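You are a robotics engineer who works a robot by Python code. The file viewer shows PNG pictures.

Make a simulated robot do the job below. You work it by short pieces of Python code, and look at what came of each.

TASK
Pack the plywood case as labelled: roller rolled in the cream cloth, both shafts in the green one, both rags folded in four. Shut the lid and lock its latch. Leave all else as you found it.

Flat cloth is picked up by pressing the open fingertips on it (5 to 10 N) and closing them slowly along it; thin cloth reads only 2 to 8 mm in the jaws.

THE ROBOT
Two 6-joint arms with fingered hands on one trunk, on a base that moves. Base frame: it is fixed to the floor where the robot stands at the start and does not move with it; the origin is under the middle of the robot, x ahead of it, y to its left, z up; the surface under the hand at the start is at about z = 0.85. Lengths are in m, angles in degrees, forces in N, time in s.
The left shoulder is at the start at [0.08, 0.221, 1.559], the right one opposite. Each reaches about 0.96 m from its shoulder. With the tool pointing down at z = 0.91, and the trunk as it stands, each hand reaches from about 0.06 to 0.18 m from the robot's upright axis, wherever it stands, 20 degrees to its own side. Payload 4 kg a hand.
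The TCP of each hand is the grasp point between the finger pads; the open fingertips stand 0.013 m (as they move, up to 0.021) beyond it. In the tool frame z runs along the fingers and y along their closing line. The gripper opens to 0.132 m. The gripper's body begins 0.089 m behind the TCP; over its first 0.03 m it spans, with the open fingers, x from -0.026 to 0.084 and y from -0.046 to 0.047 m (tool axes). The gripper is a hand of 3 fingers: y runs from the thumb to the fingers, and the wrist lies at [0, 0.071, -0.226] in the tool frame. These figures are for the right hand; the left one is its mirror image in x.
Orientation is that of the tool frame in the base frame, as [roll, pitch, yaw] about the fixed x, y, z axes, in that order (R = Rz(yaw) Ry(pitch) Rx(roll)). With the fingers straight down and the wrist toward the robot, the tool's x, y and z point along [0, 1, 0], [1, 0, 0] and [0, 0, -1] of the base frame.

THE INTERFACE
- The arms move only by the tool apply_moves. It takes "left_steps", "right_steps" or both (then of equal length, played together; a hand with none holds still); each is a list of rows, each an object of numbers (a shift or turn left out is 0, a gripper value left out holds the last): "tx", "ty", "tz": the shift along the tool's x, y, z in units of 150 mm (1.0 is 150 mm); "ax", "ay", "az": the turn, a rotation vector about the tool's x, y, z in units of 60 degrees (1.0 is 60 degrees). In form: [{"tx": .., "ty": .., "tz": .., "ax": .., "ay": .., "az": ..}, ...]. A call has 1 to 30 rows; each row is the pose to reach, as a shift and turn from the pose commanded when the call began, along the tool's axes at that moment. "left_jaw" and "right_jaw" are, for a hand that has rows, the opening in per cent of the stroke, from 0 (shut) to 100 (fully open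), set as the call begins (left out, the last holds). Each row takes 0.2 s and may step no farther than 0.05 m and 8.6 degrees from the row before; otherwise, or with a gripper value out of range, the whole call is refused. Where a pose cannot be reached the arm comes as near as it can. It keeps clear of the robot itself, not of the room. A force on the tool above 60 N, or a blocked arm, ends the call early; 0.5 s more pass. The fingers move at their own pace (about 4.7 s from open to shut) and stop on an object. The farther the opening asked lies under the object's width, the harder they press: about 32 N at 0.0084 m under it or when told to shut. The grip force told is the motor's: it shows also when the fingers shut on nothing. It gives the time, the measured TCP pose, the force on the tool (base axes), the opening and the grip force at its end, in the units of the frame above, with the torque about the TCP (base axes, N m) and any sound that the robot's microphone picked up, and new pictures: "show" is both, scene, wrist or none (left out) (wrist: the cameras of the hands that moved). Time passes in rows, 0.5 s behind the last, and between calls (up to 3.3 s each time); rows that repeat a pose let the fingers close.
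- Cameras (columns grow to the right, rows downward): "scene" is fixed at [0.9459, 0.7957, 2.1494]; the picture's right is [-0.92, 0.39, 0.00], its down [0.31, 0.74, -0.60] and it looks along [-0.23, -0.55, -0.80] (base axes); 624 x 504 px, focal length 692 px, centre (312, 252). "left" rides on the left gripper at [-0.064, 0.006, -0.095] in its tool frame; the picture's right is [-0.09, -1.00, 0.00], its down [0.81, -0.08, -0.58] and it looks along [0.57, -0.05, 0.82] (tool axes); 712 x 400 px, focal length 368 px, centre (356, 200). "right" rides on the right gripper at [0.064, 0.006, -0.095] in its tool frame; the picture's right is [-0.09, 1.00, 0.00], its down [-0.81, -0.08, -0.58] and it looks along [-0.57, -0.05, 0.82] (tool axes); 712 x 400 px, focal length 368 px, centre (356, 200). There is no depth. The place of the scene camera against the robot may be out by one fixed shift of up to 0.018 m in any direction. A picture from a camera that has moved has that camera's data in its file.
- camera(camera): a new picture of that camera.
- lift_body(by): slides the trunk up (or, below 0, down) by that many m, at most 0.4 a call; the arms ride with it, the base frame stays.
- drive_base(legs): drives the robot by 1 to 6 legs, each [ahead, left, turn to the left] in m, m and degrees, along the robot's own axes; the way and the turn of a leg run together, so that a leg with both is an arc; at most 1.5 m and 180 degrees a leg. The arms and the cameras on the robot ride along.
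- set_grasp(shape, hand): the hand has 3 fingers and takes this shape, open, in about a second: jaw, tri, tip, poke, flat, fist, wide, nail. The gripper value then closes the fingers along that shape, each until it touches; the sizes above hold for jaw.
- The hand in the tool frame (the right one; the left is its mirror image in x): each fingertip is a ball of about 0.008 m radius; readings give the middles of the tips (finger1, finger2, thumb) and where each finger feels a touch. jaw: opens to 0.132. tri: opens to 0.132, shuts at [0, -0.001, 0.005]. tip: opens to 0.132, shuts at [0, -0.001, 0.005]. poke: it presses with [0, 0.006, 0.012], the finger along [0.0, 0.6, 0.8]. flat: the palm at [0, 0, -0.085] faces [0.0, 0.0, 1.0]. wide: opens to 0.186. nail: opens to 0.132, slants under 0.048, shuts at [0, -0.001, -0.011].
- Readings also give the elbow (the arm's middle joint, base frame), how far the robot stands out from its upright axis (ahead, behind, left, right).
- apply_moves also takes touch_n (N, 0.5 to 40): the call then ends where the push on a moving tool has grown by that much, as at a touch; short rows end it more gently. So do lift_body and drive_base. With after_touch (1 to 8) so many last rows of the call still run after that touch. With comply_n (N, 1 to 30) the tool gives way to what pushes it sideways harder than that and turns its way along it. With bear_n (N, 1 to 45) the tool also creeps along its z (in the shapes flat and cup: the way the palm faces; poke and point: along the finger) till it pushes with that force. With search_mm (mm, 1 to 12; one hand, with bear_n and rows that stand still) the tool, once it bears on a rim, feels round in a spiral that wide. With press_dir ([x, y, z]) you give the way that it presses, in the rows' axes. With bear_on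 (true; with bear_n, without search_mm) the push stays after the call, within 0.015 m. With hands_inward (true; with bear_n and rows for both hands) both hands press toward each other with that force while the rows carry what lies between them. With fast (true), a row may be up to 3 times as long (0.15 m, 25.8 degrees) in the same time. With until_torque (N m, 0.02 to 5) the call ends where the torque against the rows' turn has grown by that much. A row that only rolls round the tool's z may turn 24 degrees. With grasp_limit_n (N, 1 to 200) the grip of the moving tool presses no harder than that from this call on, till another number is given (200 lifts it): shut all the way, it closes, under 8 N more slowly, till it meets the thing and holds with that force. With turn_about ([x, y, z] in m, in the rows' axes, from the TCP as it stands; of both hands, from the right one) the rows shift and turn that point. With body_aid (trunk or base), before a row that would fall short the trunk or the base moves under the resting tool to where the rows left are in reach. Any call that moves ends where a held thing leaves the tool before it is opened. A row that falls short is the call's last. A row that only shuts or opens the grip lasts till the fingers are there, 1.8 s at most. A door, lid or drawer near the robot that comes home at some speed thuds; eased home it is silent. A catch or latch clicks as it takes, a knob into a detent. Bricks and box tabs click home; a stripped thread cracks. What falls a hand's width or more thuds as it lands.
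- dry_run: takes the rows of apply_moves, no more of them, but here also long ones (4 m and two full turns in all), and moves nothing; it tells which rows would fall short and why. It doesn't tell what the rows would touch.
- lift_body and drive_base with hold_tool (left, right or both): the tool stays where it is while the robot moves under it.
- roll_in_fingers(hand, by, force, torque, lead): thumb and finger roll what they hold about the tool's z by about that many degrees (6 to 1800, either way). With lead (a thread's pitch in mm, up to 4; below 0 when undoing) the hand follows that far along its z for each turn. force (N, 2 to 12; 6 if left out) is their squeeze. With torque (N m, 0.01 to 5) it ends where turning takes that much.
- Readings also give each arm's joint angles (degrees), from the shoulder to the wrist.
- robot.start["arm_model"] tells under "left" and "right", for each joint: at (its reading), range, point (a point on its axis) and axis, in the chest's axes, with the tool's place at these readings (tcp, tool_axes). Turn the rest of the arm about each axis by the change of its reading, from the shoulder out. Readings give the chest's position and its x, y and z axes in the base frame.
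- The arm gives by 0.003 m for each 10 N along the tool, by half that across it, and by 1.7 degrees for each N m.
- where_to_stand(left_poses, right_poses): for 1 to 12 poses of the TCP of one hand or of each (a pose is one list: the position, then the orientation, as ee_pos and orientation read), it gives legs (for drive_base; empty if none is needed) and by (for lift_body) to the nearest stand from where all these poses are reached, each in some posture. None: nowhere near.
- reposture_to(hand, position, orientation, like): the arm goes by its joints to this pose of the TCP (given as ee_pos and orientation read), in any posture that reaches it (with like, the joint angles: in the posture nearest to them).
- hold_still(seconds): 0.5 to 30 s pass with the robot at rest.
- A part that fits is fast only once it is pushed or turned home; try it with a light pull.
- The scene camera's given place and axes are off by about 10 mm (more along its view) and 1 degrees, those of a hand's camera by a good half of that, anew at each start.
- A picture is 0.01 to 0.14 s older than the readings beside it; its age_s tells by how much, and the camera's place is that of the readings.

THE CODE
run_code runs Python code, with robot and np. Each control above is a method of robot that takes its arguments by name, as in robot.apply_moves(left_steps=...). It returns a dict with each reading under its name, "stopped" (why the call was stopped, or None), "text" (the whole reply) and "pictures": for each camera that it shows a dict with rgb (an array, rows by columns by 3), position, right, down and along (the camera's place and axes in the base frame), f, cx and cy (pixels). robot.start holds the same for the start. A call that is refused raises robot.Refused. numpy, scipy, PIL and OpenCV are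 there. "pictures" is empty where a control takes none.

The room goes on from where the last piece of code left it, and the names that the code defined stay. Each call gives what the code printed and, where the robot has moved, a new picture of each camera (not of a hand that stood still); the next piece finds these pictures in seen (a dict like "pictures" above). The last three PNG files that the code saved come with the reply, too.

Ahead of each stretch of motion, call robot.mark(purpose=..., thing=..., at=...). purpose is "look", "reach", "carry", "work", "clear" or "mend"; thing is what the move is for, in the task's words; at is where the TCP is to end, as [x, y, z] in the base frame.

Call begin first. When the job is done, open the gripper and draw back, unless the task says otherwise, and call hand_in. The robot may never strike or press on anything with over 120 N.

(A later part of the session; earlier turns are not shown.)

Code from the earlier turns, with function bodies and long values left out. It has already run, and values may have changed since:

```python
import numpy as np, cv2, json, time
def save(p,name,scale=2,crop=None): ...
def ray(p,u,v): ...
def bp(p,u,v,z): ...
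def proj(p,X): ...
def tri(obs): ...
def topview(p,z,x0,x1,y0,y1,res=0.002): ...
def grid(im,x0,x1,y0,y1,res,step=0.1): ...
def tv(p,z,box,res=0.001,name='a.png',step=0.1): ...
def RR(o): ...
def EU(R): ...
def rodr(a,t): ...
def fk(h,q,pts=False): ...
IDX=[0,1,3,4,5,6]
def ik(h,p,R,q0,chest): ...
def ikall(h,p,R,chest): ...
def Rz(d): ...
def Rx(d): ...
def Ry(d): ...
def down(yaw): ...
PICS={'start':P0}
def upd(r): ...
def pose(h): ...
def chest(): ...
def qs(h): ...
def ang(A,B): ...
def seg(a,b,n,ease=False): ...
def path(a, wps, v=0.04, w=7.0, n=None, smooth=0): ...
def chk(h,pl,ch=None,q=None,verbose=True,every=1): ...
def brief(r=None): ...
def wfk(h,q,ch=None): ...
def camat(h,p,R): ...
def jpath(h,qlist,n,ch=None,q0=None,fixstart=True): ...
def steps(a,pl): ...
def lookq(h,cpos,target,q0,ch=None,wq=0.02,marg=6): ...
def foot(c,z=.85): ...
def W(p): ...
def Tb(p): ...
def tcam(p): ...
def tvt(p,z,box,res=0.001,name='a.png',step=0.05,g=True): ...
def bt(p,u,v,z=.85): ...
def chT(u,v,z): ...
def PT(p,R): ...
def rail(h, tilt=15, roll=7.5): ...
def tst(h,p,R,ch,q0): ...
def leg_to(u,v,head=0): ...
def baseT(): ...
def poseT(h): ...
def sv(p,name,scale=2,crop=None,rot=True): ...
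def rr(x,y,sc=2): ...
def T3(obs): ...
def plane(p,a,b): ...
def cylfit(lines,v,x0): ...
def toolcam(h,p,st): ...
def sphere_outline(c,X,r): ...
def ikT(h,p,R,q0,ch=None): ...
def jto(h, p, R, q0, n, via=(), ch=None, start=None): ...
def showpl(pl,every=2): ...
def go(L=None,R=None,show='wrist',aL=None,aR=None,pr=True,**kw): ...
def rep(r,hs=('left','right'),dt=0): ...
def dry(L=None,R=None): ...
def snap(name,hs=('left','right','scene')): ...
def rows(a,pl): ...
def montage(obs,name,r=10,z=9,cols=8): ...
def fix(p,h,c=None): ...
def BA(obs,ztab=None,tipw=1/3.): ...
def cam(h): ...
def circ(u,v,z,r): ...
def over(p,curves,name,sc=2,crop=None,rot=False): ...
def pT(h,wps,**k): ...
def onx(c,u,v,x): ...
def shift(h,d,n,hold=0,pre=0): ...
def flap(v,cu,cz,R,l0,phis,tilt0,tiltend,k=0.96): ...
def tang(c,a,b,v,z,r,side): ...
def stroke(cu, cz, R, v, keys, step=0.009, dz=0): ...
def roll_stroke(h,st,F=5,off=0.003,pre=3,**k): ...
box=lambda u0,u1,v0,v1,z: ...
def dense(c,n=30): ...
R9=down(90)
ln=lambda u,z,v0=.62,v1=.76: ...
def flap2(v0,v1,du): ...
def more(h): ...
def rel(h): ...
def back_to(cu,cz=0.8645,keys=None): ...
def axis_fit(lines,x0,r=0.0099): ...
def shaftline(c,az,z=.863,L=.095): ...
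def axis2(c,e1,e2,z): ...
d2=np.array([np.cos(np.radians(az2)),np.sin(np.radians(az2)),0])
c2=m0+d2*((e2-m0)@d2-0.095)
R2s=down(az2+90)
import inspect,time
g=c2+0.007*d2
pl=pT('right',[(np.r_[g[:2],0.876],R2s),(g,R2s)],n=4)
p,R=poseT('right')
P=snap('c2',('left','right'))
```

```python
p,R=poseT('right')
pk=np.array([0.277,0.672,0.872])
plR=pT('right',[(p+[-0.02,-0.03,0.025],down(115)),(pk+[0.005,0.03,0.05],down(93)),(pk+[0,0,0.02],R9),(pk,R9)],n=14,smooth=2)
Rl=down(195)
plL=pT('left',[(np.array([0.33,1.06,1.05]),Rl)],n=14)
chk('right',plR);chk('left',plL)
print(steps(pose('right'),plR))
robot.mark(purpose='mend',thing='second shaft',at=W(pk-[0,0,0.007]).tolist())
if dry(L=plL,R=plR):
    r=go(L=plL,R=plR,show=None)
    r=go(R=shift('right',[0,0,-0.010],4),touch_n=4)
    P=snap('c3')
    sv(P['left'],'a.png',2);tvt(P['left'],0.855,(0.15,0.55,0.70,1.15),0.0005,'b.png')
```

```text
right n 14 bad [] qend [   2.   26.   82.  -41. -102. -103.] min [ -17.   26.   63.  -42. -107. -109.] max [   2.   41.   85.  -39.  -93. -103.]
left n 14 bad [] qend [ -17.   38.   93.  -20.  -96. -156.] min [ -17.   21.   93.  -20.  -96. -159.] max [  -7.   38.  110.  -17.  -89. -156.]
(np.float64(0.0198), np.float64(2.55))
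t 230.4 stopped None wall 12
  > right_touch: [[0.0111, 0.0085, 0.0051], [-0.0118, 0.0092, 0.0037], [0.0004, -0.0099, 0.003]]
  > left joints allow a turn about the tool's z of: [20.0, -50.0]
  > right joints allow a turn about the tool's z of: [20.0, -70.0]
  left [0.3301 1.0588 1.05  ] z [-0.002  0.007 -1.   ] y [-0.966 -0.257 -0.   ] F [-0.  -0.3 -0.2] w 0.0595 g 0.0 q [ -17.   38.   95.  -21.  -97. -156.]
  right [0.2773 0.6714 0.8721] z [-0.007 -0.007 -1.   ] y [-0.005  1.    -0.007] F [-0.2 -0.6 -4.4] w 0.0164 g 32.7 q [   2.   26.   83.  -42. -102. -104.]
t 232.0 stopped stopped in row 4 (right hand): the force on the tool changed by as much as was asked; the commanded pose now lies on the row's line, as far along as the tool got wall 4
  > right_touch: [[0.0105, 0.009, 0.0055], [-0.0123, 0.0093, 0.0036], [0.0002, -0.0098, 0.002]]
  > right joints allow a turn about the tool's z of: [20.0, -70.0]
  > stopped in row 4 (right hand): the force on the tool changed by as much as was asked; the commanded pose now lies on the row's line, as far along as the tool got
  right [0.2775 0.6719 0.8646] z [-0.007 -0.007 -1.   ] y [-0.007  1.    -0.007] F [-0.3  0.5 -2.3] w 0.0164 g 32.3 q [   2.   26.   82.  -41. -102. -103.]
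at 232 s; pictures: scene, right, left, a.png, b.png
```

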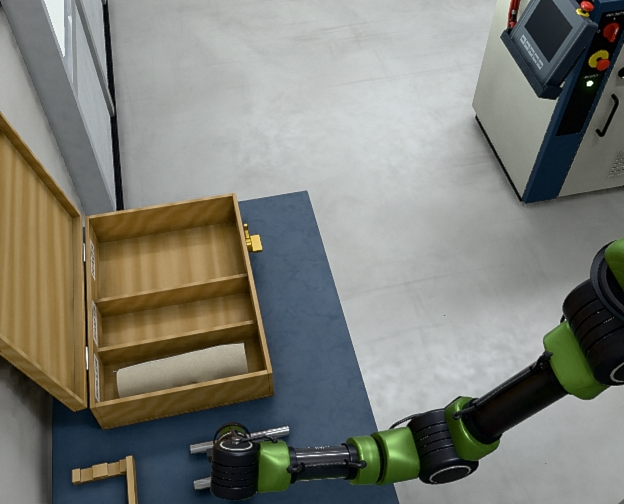

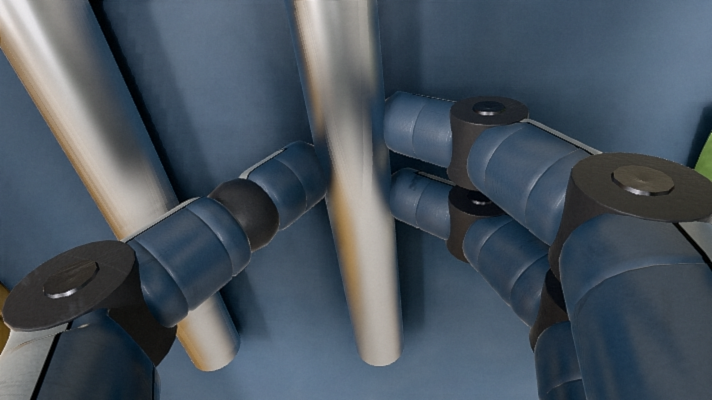

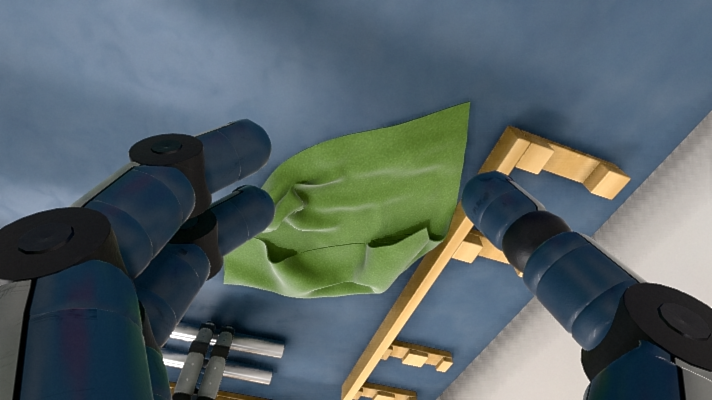

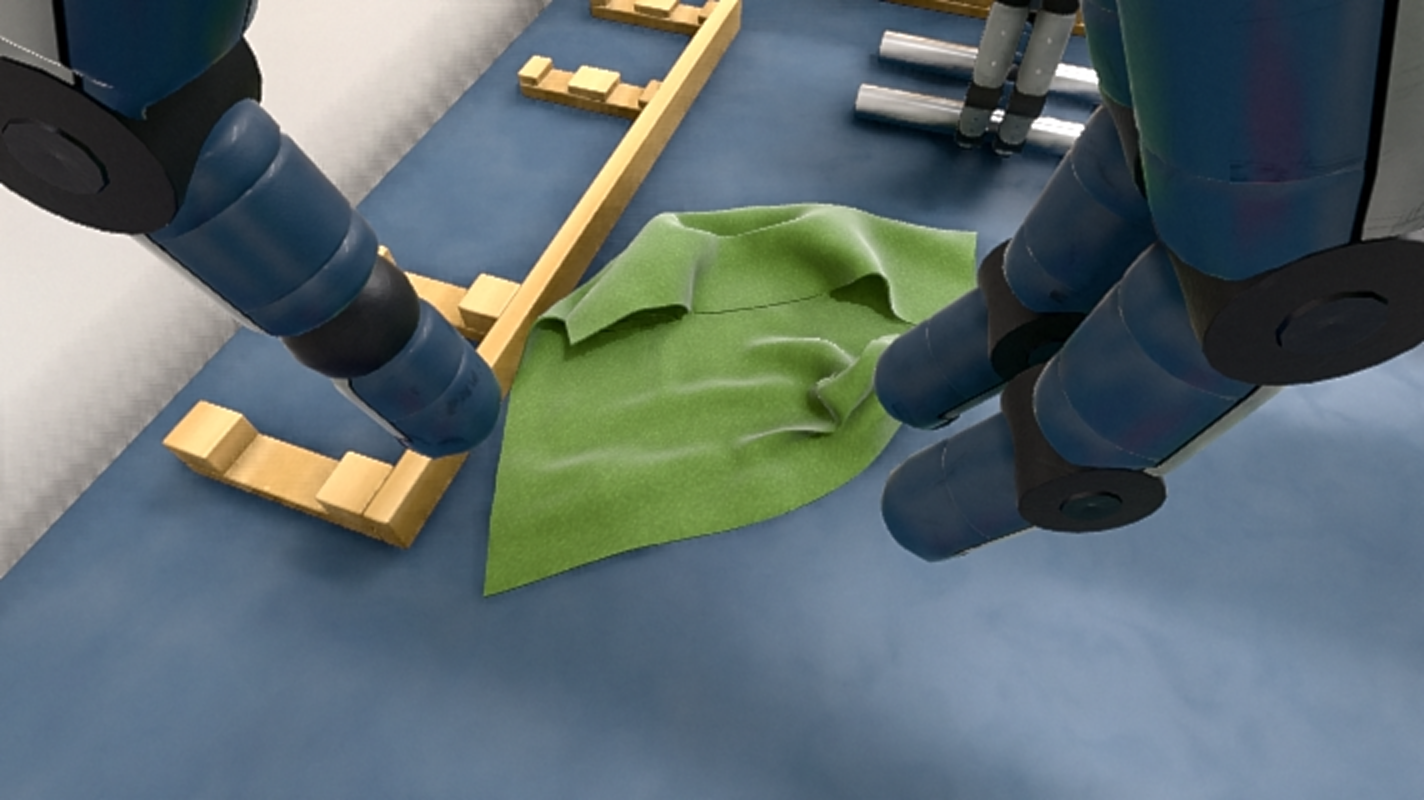

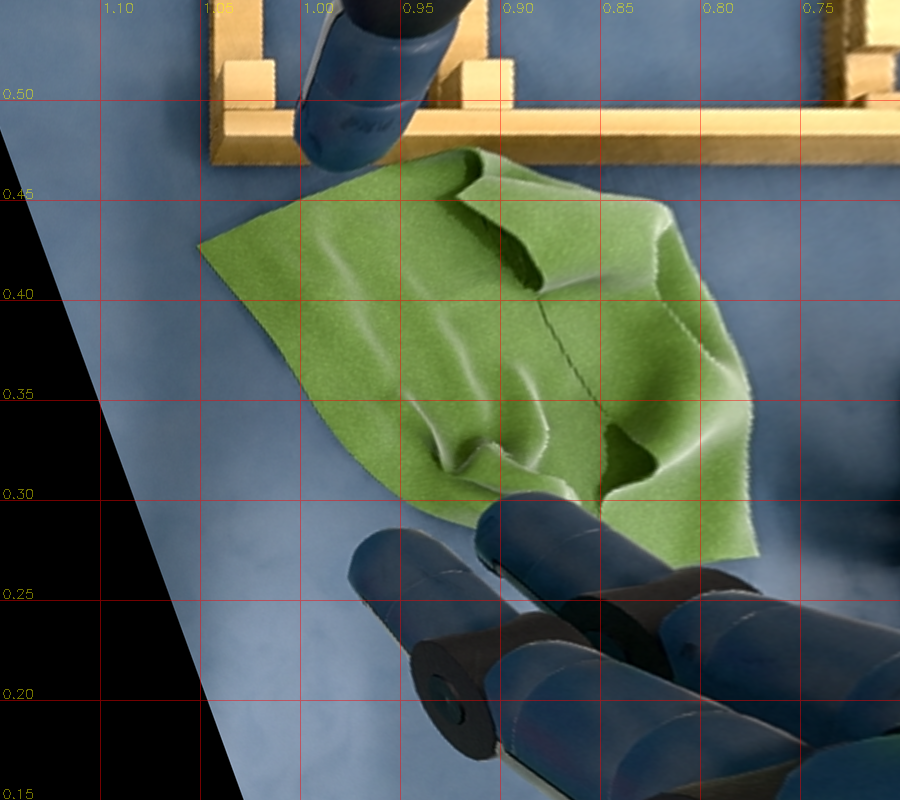

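```python
r=go(R=[pose('right')]*2,right_jaw=21,show=None)
p,R=poseT('right')
tgt=np.array([0.30,0.74,1.03])
plR=pT('right',[(p+[0,0,0.03],R9)],n=2);plR+=path(plR[-1],[PT(p+[0,0.01,0.08],down(105)),PT(tgt,down(160))],n=11,smooth=1)
chk('right',plR);print(steps(pose('right'),plR))
robot.mark(purpose='clear',thing='second shaft',at=W(tgt).tolist())
if dry(R=plR):
    r=go(R=plR,show=None)
    P=snap('c4')
    sv(P['right'],'a.png',2);tvt(P['right'],0.855,(0.15,0.55,0.70,1.15),0.0005,'b.png')
```

```text
t 233.3 stopped None wall 2
  > left_mean force: [-0.25, -0.04, -0.3]
  > right_mean force: [0.11, 0.31, -0.39]
  > right joints allow a turn about the tool's z of: [20.0, -70.0]
  right [0.2775 0.6715 0.8646] z [-0.007 -0.007 -1.   ] y [-0.005  1.    -0.007] F [ 0.3 -0.1  0.2] w 0.0264 g 0.0 q [   2.   26.   82.  -41. -102. -103.]
right n 13 bad [] qend [  -1.   30.  104.  -13.  -96. -166.] min [  -1.   27.   82.  -42. -105. -166.] max [   2.   30.  104.  -13.  -96. -104.]
(np.float64(0.0216), np.float64(6.36))
t 236.5 stopped None wall 5
  > right joints allow a turn about the tool's z of: [50.0, 0.0]
  right [0.2994 0.7398 1.0302] z [-0.003  0.001 -1.   ] y [-0.939  0.344  0.003] F [ 0.7  1.1 -1. ] w 0.0279 g 0.1 q [  -1.   30.  105.  -13.  -97. -166.]
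at 236 s; pictures: scene, right, a.png, b.png
```

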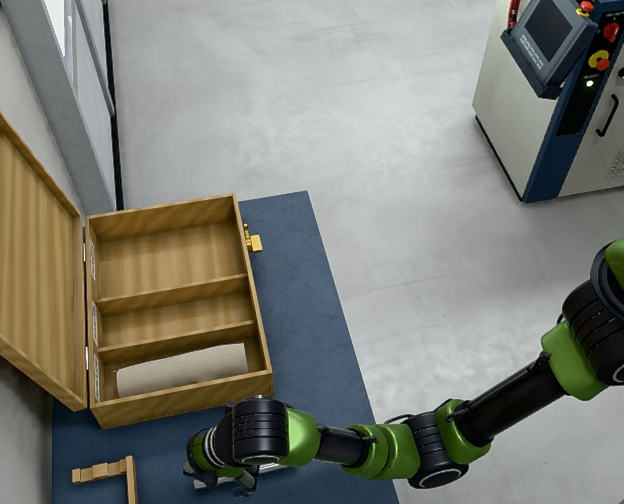

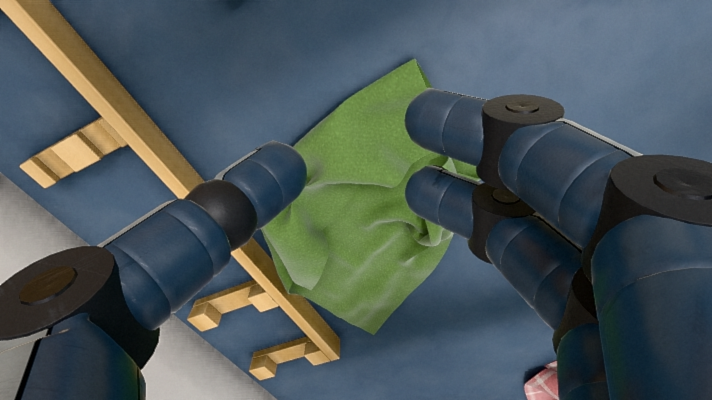

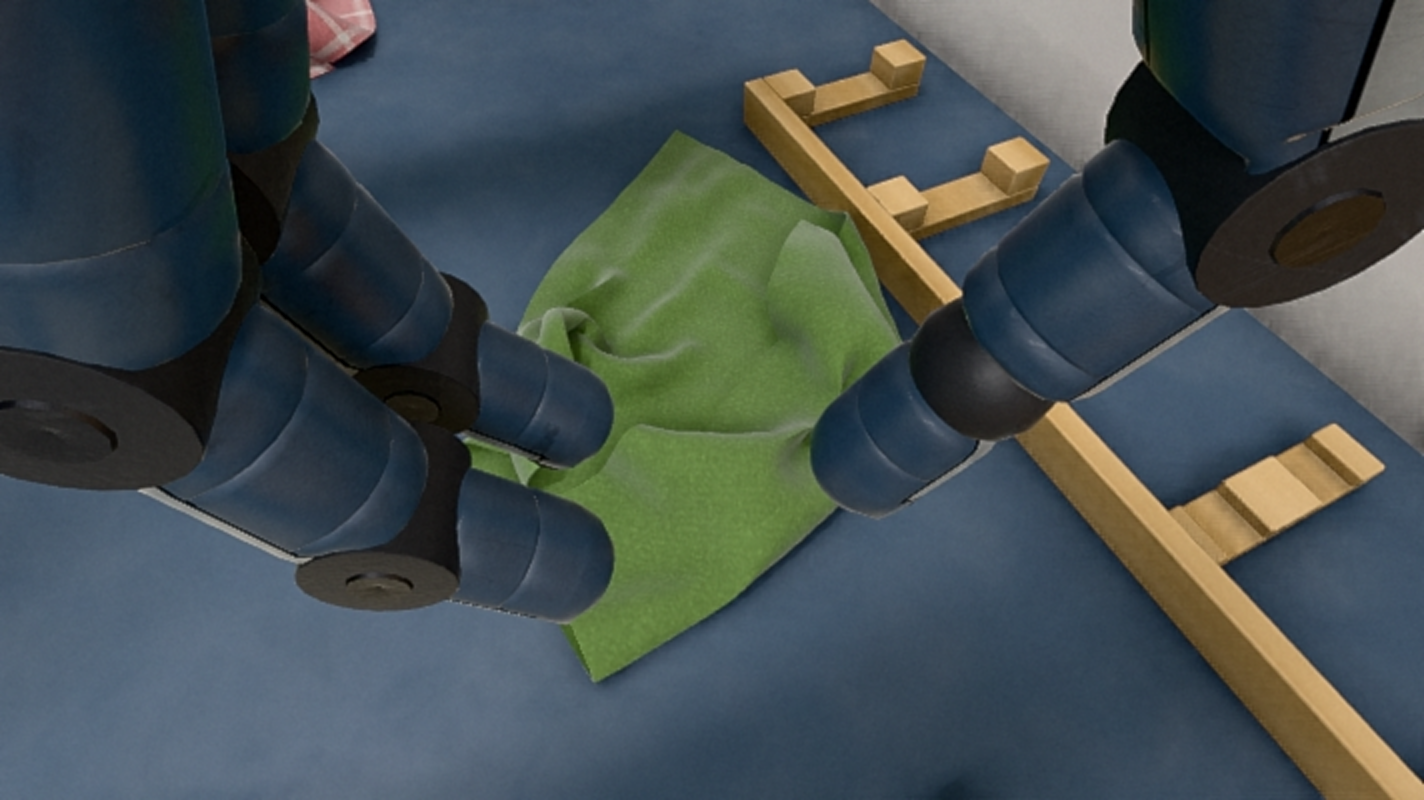

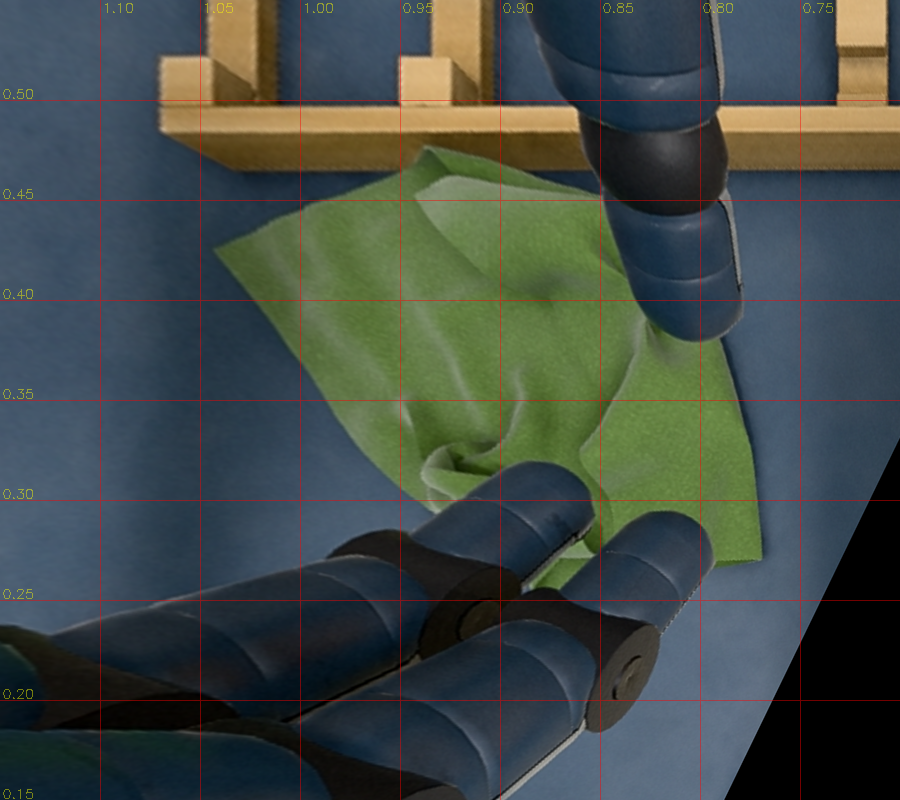

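```python
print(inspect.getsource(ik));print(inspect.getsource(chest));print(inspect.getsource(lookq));print(IDX)
print(robot.start['text'][:1500])
for j in robot.start['arm_model']['right'].items(): print(j)
A,e=T3([(PICS['c3']['left'],*rr(485,596)),(PICS['c4']['right'],*rr(678,130))]);print(A,e)
```

```text
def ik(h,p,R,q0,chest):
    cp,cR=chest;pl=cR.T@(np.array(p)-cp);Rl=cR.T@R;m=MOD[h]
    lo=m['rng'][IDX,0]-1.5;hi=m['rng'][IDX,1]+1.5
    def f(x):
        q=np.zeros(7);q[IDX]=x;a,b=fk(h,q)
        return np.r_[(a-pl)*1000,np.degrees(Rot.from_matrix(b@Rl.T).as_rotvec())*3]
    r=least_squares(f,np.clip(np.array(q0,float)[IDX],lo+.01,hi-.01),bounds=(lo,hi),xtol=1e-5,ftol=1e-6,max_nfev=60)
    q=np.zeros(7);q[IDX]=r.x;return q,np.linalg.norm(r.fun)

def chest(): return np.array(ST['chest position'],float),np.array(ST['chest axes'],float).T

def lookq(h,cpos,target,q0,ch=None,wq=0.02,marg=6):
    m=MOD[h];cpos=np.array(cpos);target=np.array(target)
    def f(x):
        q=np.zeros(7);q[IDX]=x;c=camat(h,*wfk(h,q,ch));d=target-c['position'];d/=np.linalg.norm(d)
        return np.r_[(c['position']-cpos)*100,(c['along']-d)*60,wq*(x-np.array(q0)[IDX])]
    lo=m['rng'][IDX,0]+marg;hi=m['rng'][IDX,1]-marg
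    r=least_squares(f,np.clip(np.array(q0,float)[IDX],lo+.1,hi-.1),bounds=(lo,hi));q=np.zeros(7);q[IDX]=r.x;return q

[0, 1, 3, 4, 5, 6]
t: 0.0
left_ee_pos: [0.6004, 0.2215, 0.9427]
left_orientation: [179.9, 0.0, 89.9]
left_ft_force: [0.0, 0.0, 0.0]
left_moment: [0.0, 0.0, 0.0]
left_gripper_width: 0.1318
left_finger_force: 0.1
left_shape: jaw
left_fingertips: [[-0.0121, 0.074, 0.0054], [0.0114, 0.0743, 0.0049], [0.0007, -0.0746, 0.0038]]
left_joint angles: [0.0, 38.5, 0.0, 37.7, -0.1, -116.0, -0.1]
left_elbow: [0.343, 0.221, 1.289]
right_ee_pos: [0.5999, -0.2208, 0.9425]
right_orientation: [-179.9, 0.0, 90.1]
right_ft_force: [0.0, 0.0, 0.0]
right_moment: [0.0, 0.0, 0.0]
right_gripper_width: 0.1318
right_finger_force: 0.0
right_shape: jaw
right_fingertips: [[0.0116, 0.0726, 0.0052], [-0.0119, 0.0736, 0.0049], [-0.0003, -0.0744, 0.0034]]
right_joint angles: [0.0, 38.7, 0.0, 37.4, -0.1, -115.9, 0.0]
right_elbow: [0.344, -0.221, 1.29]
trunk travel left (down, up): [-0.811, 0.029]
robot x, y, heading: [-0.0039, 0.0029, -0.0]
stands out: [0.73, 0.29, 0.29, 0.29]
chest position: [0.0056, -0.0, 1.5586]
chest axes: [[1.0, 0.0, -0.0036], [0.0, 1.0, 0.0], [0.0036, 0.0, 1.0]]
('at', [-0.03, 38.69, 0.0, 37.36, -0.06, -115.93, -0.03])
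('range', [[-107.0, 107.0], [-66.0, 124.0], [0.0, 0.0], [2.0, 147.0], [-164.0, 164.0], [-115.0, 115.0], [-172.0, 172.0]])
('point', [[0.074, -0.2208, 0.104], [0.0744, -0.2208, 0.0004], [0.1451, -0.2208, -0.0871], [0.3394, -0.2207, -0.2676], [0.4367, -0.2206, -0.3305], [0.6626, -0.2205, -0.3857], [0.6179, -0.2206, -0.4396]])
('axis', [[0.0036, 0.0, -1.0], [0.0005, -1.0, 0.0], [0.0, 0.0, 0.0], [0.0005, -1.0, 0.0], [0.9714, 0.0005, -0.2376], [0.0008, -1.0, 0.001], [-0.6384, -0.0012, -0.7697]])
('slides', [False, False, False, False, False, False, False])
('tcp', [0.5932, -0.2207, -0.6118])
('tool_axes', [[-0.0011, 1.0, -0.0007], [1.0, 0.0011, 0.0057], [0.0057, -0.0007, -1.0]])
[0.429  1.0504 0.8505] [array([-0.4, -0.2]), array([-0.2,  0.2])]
at 236 s; pictures: none, as the robot has not moved
```

```python
def chz(z): 
    c=chest();p=c[0].copy();p[2]=z;return (p,c[1])
qL=qs('left');qR=qs('right')
print('pinch A')
for yaw in (215,235,253,270):
    print(yaw,tst('left',[0.418,1.015,0.866],down(yaw),chest(),qL+np.array([0,0,0,0,0,0,yaw-195])))
for cz in (1.45,1.58):
  for z in (1.15,1.22,1.28):
    for u in (0.1,0.2,0.3):
        print(cz,z,u,[tst('left',[u,1.08,z],down(yaw),chz(cz),qL+np.array([0,0,0,0,0,0,yaw-195]))[:2] for yaw in (200,250)])
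```

```text
pinch A
215 ([-20, 52, 35, -35, -66, -116], np.float64(0.0), [0.04, 1.09, 1.15])
235 ([-21, 63, 12, -42, -69, -90], np.float64(3.7), [0.07, 1.08, 1.21])
253 ([-21, 64, 12, -40, -78, -76], np.float64(16.3), [0.07, 1.08, 1.22])
270 ([-20, 64, 12, -37, -85, -63], np.float64(27.7), [0.07, 1.08, 1.22])
1.45 1.15 0.1 [([-27, 13, 137, -32, -116, -156], np.float64(2.2)), ([-33, 9, 134, -59, -116, -124], np.float64(60.9))]
1.45 1.15 0.2 [([-20, 24, 120, -27, -109, -156], np.float64(0.0)), ([-25, 24, 114, -54, -116, -124], np.float64(38.0))]
1.45 1.15 0.3 [([-16, 34, 101, -23, -100, -154], np.float64(0.0)), ([-20, 40, 89, -47, -116, -118], np.float64(7.7))]
1.45 1.22 0.1 [([-30, 18, 143, -39, -116, -163], np.float64(33.1)), ([-38, 18, 135, -75, -116, -138], np.float64(77.1))]
1.45 1.22 0.2 [([-21, 31, 122, -29, -116, -161], np.float64(6.8)), ([-28, 30, 117, -63, -116, -133], np.float64(55.7))]
1.45 1.22 0.3 [([-16, 41, 102, -24, -108, -158], np.float64(0.0)), ([-21, 44, 92, -52, -116, -125], np.float64(27.3))]
1.45 1.28 0.1 [([-36, 26, 143, -51, -116, -171], np.float64(55.3)), ([-41, 29, 133, -88, -116, -151], np.float64(82.0))]
1.45 1.28 0.2 [([-23, 36, 124, -35, -116, -166], np.float64(29.5)), ([-30, 37, 117, -72, -116, -142], np.float64(66.1))]
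1.45 1.28 0.3 [([-16, 48, 101, -25, -114, -161], np.float64(0.0)), ([-22, 49, 93, -57, -116, -132], np.float64(40.5))]
1.58 1.15 0.1 [([-27, -2, 128, -28, -96, -143], np.float64(0.0)), ([-29, 4, 121, -47, -116, -107], np.float64(17.1))]
1.58 1.15 0.2 [([-20, 11, 112, -25, -91, -147], np.float64(0.0)), ([-23, 19, 101, -45, -115, -108], np.float64(0.0))]
1.58 1.15 0.3 [([-16, 24, 93, -23, -84, -147], np.float64(0.0)), ([-19, 32, 79, -42, -106, -104], np.float64(0.0))]
1.58 1.22 0.1 [([-27, 6, 134, -30, -107, -150], np.float64(0.0)), ([-31, 5, 129, -51, -116, -115], np.float64(41.7))]
1.58 1.22 0.2 [([-20, 17, 117, -25, -101, -152], np.float64(0.0)), ([-24, 21, 109, -49, -116, -116], np.float64(19.3))]
1.58 1.22 0.3 [([-16, 29, 98, -23, -93, -151], np.float64(0.0)), ([-19, 36, 85, -44, -113, -111], np.float64(0.0))]
1.58 1.28 0.1 [([-27, 13, 137, -32, -116, -156], np.float64(2.2)), ([-33, 9, 134, -59, -116, -124], np.float64(60.9))]
1.58 1.28 0.2 [([-20, 24, 120, -27, -109, -156], np.float64(0.0)), ([-25, 24, 114, -54, -116, -124], np.float64(38.0))]
1.58 1.28 0.3 [([-16, 34, 101, -23, -100, -154], np.float64(0.0)), ([-20, 40, 89, -47, -116, -118], np.float64(7.7))]
at 236 s; pictures: none, as the robot has not moved
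```

```python
def side(az,el,roll):
    # tool z at azimuth az, el degrees below level; roll 0: closing line level, camera (right hand +x) under; 180: camera on top
    z=np.array([np.cos(np.radians(el))*np.cos(np.radians(az)),np.cos(np.radians(el))*np.sin(np.radians(az)),-np.sin(np.radians(el))])
    y=np.array([-np.sin(np.radians(az)),np.cos(np.radians(az)),0]);x=np.cross(y,z)
    return np.stack([x,y,z],1)@Rz(roll)
def best(h,p,R,ch,seeds):
    o=[]
    for s in seeds:
        q,e=ik(h,*PT(p,R),np.array(s,float),ch);o.append((round(e,1)+1e-4*np.abs(q-qs(h)).sum(),q))
    o.sort(key=lambda x:x[0]);return np.round(o[0][1][IDX]).astype(int).tolist(),round(o[0][0],1)
print(side(90,90,0).round(2),down(180).round(2))
seeds=[qR,[0,20,0,80,0,-30,-90],[20,20,0,80,-60,-60,-150],[20,20,0,80,-90,-60,0],[20,20,0,80,90,60,0],[0,20,0,80,0,-30,90]]
for az in (20,45,70,90):
    for el in (0,30,55):
        print(az,el,[best('right',[0.2,0.98,1.05],side(az,el,ro),chz(1.58),seeds) for ro in (0,180)])
```

```text
[[-0. -1.  0.]
 [-1.  0.  0.]
 [-0.  0. -1.]] [[-0. -1.  0.]
 [-1.  0.  0.]
 [ 0.  0. -1.]]
20 0 [([-43, -6, 76, -100, -64, 22], np.float64(0.0)), ([-16, -10, 79, 109, -48, -28], np.float64(0.0))]
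20 30 [([-41, -7, 97, -66, -67, -30], np.float64(0.0)), ([-16, -10, 100, -119, 52, -142], np.float64(0.0))]
20 55 [([-38, 2, 99, -48, -84, -62], np.float64(0.0)), ([-17, 0, 102, 44, -75, 71], np.float64(0.0))]
45 0 [([-24, -11, 81, 43, 27, -130], np.float64(0.0)), ([-2, 1, 69, 92, -84, -21], np.float64(0.0))]
45 30 [([-26, -12, 101, -46, -32, -60], np.float64(0.0)), ([-5, -1, 90, 67, -85, 22], np.float64(0.0))]
45 55 [([-29, -3, 104, -34, -62, -88], np.float64(0.0)), ([-11, 7, 93, 52, -97, 50], np.float64(0.0))]
70 0 [([-6, -4, 74, -53, 32, -41], np.float64(0.0)), ([2, 20, 43, 79, -110, -29], np.float64(0.0))]
70 30 [([-10, -7, 97, 34, -27, -148], np.float64(0.0)), ([-2, 13, 73, 64, -110, 7], np.float64(0.0))]
70 55 [([-19, -2, 103, -5, -51, -127], np.float64(0.0)), ([-9, 17, 80, 50, -115, 30], np.float64(0.0))]
90 0 [([1, 7, 61, -73, 55, -27], np.float64(0.0)), ([1, 39, 12, 61, -116, -46], np.float64(17.4))]
90 30 [([-4, 2, 87, -121, 47, 1], np.float64(0.0)), ([-3, 23, 57, 57, -116, -9], np.float64(23.4))]
90 55 [([-13, 3, 98, 21, -54, -159], np.float64(0.0)), ([-10, 19, 74, 43, -116, 12], np.float64(35.8))]
at 236 s; pictures: none, as the robot has not moved
```

```python
def az(a): return np.array([np.cos(np.radians(a)),np.sin(np.radians(a)),0])
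g=np.array([0.429,1.0504,0.868])+0.038*az(225)+0.011*az(315);print(g)
Ra=down(225)
pl=pT('left',[(g+[-0.01,0.005,0.06],down(222)),(g+[0,0,0.02],Ra),(g,Ra)],n=12,smooth=1)
chk('left',pl)
robot.mark(purpose='mend',thing='green cloth',at=W(g).tolist())
if dry(L=pl):
    r=go(L=pl,left_jaw=21,show=None)
    P=snap('c5',('left','right'))
    sv(P['left'],'a.png',2)
```

```text
[0.4099 1.0158 0.868 ]
left n 12 bad [] qend [ -21.   53.   34.  -38.  -72. -106.] min [ -21.   38.   34.  -38.  -94. -152.] max [ -18.   53.   90.  -23.  -72. -106.]
t 239.8 stopped None wall 10
  > left joints allow a turn about the tool's z of: [50.0, -10.0]
  left [0.4104 1.0155 0.8679] z [ 0.     0.005 -1.   ] y [-0.707 -0.707 -0.003] F [-0.1  0.5  0.4] w 0.0279 g 0.1 q [ -21.   51.   37.  -38.  -74. -107.]
at 240 s; pictures: scene, left, a.png
```

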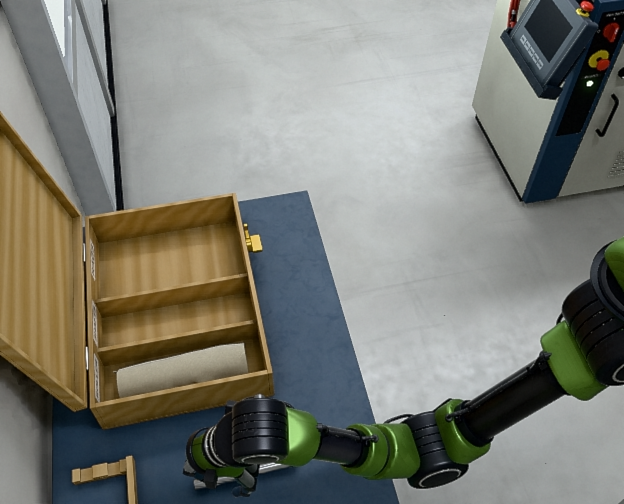

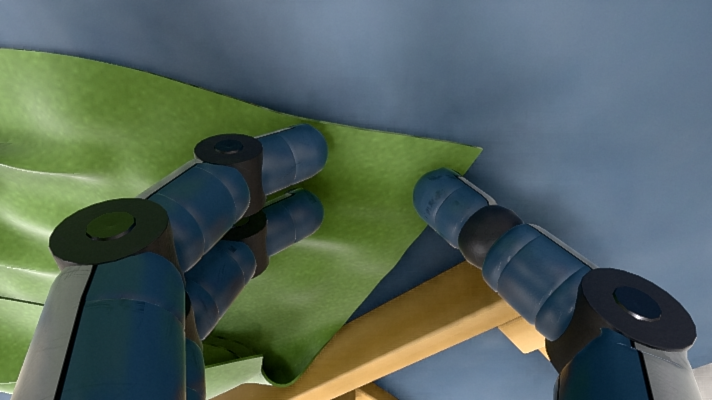

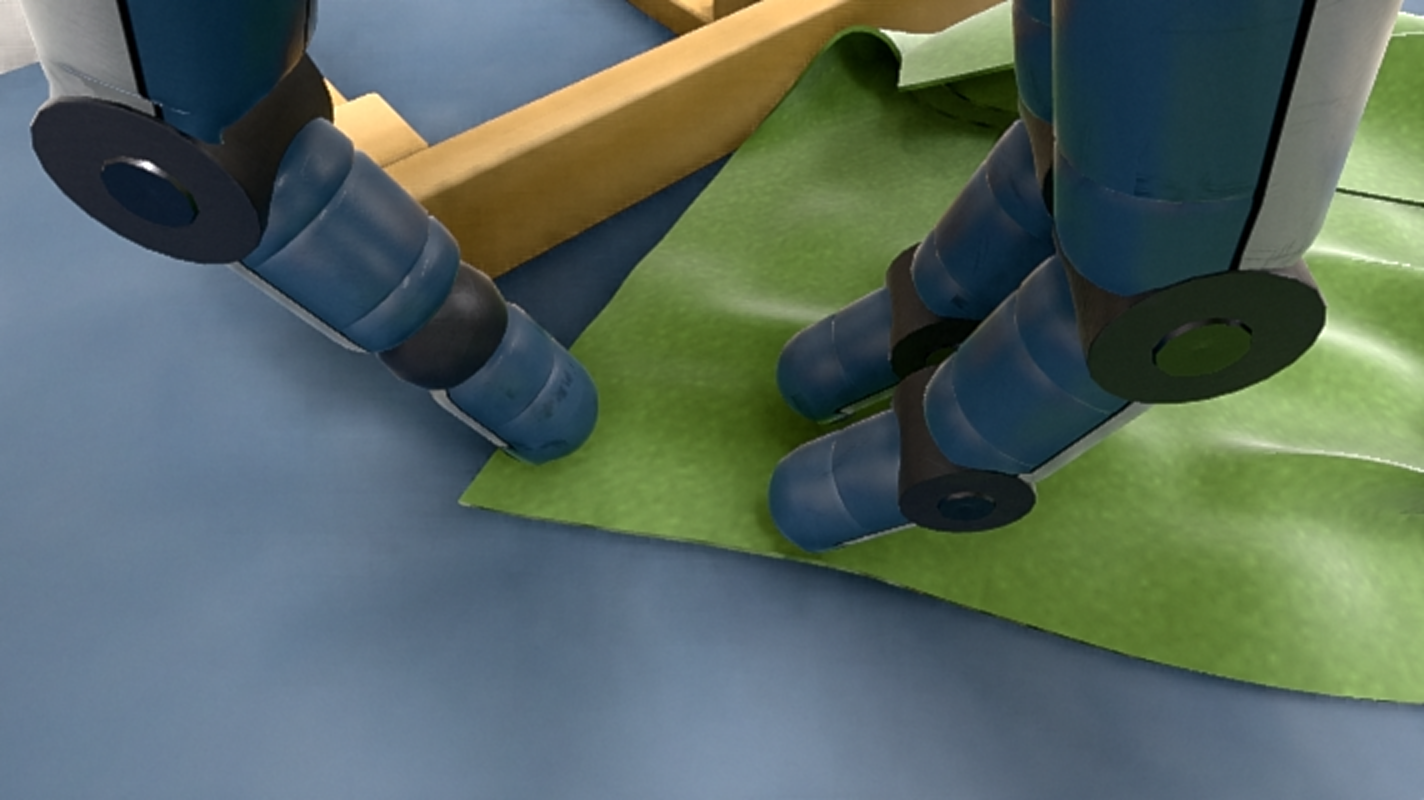

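```python
def pinch(h,F=7,d=(0,0,0),jaw=0,n=3,**k):
    key='L' if h=='left' else 'R'
    go(**{key:[pose(h)]*3},bear_n=F,show=None,pr=False)
    return go(**{key:shift(h,d,4,hold=n)},**{h+'_jaw':jaw},bear_n=F,show=None,**k)
robot.mark(purpose='mend',thing='green cloth',at=W([0.41,1.0155,0.865]).tolist())
r=pinch('left')
robot.mark(purpose='mend',thing='green cloth',at=W([0.39,1.01,0.92]).tolist())
r=go(L=shift('left',[-0.02,-0.005,0.055],4),show=None)
P=snap('c6',('left','right'))
sv(P['left'],'a.png',2);sv(P['right'],'b.png',2)
```

```text
t 244.2 stopped None wall 29
  > left_mean force: [0.72, 0.42, 6.29]
  > right_mean force: [0.29, 0.87, -0.55]
  > left joints allow a turn about the tool's z of: [50.0, -10.0]
  left [0.4115 1.0154 0.865 ] z [ 0.004  0.004 -1.   ] y [-0.708 -0.706 -0.005] F [0.8 0.8 7.5] w 0.0 g 32.1 q [ -21.   52.   36.  -38.  -73. -106.]
t 245.5 stopped None wall 13
  > left joints allow a turn about the tool's z of: [50.0, -40.0]
  left [0.3897 1.0112 0.9165] z [ 0.001  0.004 -1.   ] y [-0.707 -0.707 -0.003] F [-0.3  0.  -0.4] w 0.0 g 32.1 q [ -22.   46.   55.  -37.  -84. -114.]
at 246 s; pictures: scene, left, a.png, b.png
```

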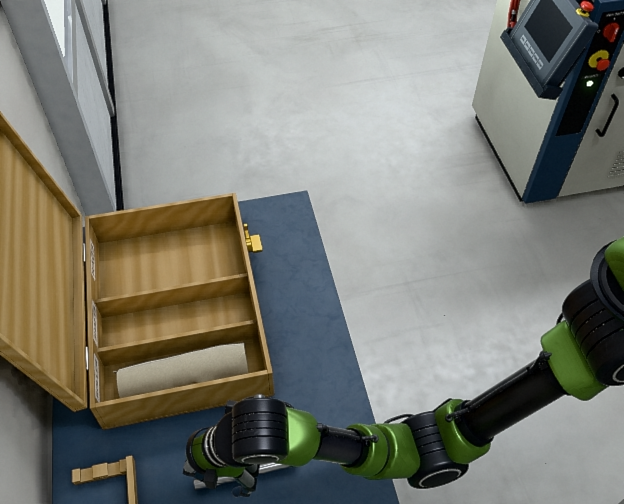

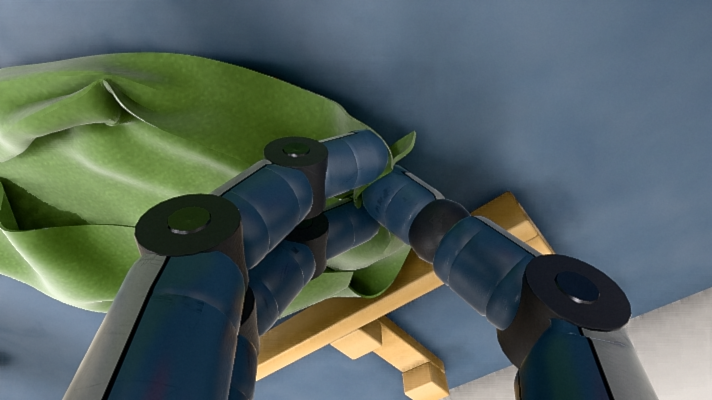

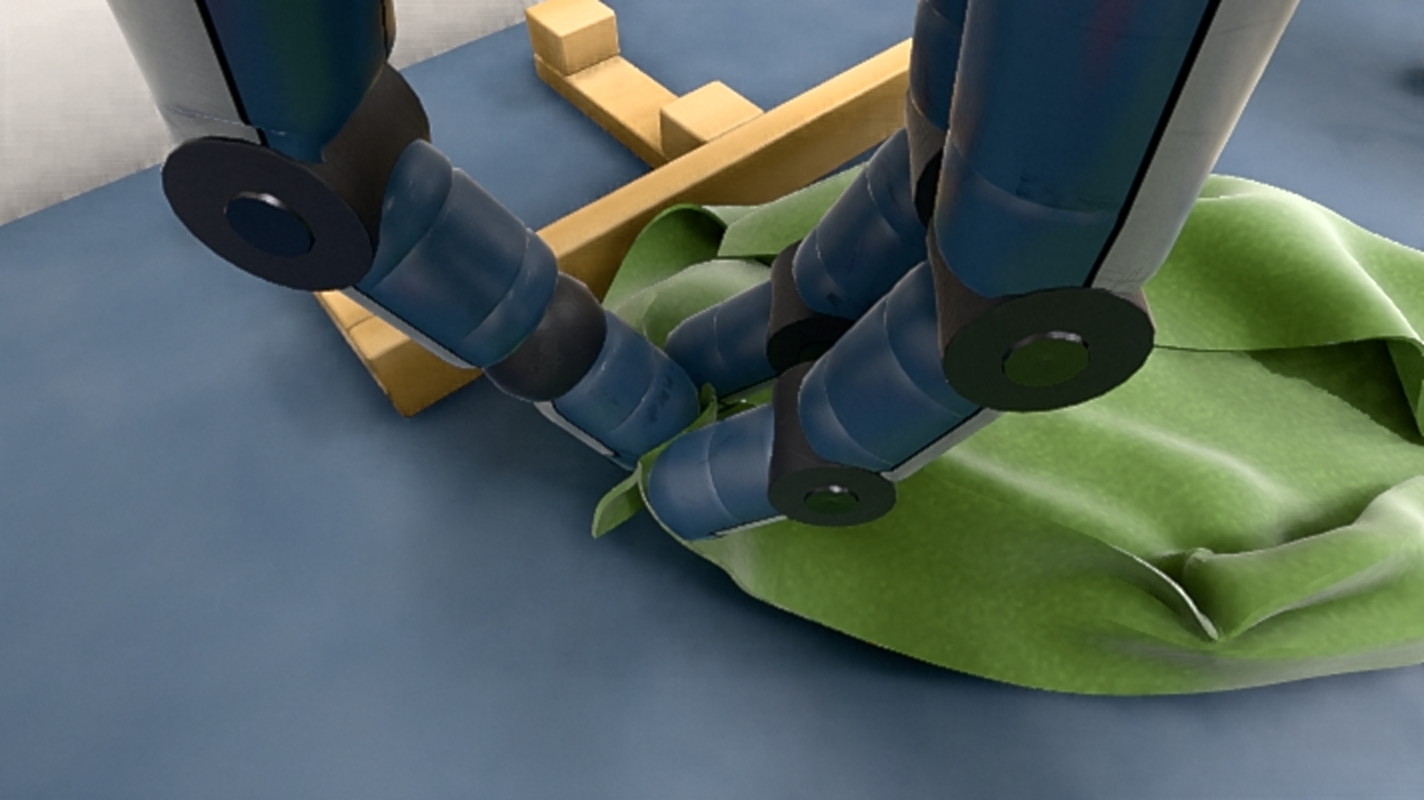

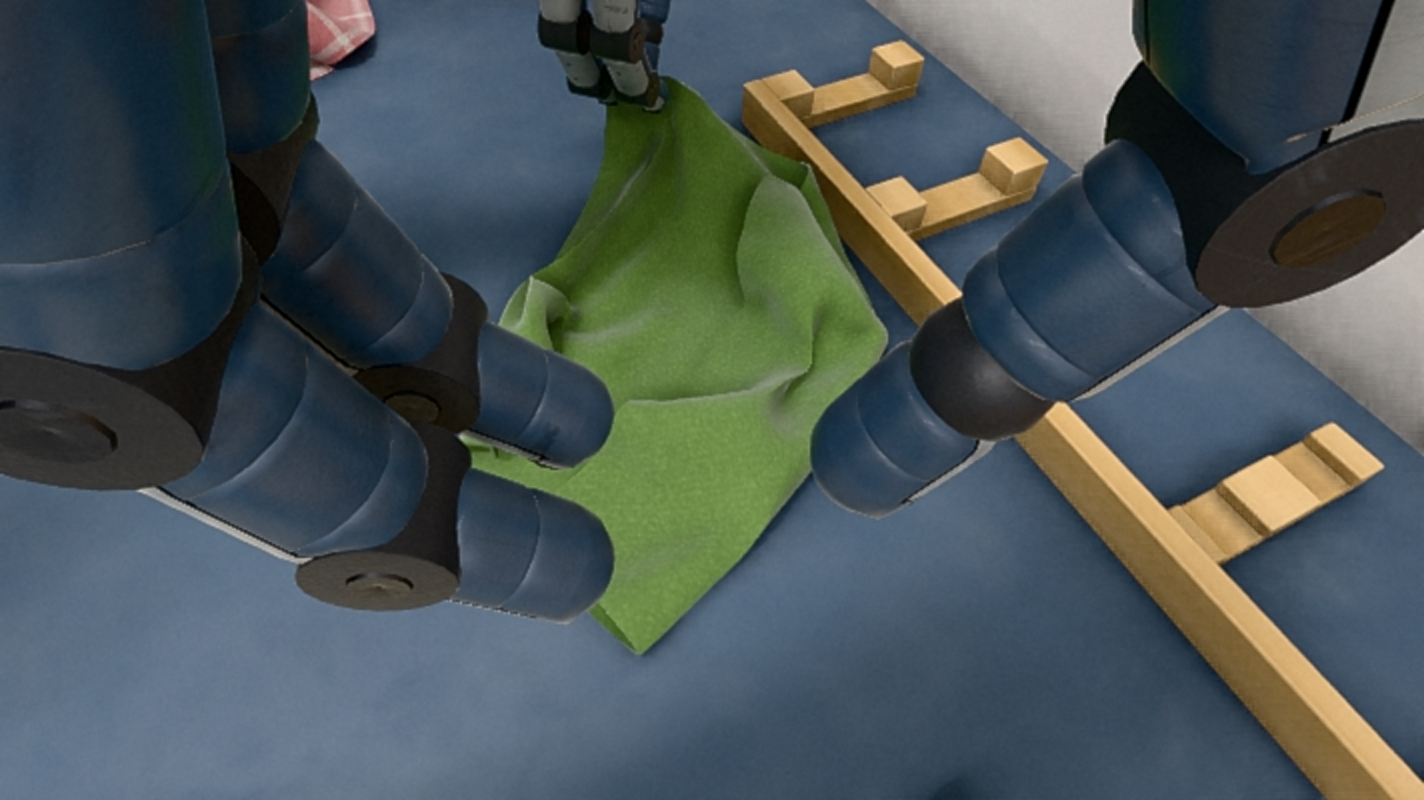

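```python
plL=pT('left',[(np.array([0.33,1.01,1.0]),down(215)),(np.array([0.27,1.04,1.05]),down(205))],n=8,smooth=1)
plR=pT('right',[(np.array([0.21,0.72,0.94]),side(75,55,0))],n=8)
chk('left',plL);chk('right',plR);print(steps(pose('right'),plR))
robot.mark(purpose='mend',thing='green cloth',at=W([0.27,1.04,1.28]).tolist())
if dry(L=plL,R=plR):
    r=go(L=plL,R=plR,show=None)
    t0=time.time();r=upd(robot.lift_body(by=0.23));rep(r,dt=time.time()-t0);print(chest()[0])
    P=snap('c7',('left','right'))
    sv(P['left'],'a.png',2);sv(P['right'],'b.png',2)
```

```text
left n 8 bad [] qend [ -22.   33.  103.  -29. -105. -148.] min [ -23.   33.   61.  -36. -105. -148.] max [ -22.   44.  103.  -29.  -87. -119.]
right n 8 bad [] qend [  22.    7.  114.   32.  -80. -168.] min [   2.    7.  107.   -8.  -95. -168.] max [  22.   27.  114.   32.  -80. -163.]
(np.float64(0.0161), np.float64(4.41))
t 247.8 stopped None wall 28
  > left joints allow a turn about the tool's z of: [30.0, -20.0]
  > right joints allow a turn about the tool's z of: [70.0, 0.0]
  left [0.27   1.0405 1.05  ] z [-0. -0. -1.] y [-0.906 -0.423  0.   ] F [-0.3 -0.7 -0.1] w 0.0 g 32.0 q [ -22.   33.  104.  -30. -105. -148.]
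  right [0.2108 0.7202 0.9399] z [ 0.15   0.557 -0.817] y [-0.967  0.256 -0.003] F [ 0.8  0.6 -0.4] w 0.0279 g 0.1 q [  22.    7.  114.   32.  -80. -168.]
t 251.3 stopped None wall 37
  left [0.2706 1.0396 1.2794] z [-0.002  0.001 -1.   ] y [-0.906 -0.423  0.002] F [-0.4  0.1 -1.4] w 0.0 g 32.4 q [ -22.   33.  104.  -30. -105. -148.]
  right [0.2113 0.7199 1.1688] z [ 0.15   0.557 -0.817] y [-0.967  0.256 -0.003] F [ 0.5  0.1 -0.4] w 0.0279 g 0.0 q [  22.    7.  114.   32.  -80. -168.]
[0.3364 0.7606 1.5785]
at 251 s; pictures: scene, right, left, a.png, b.png
```

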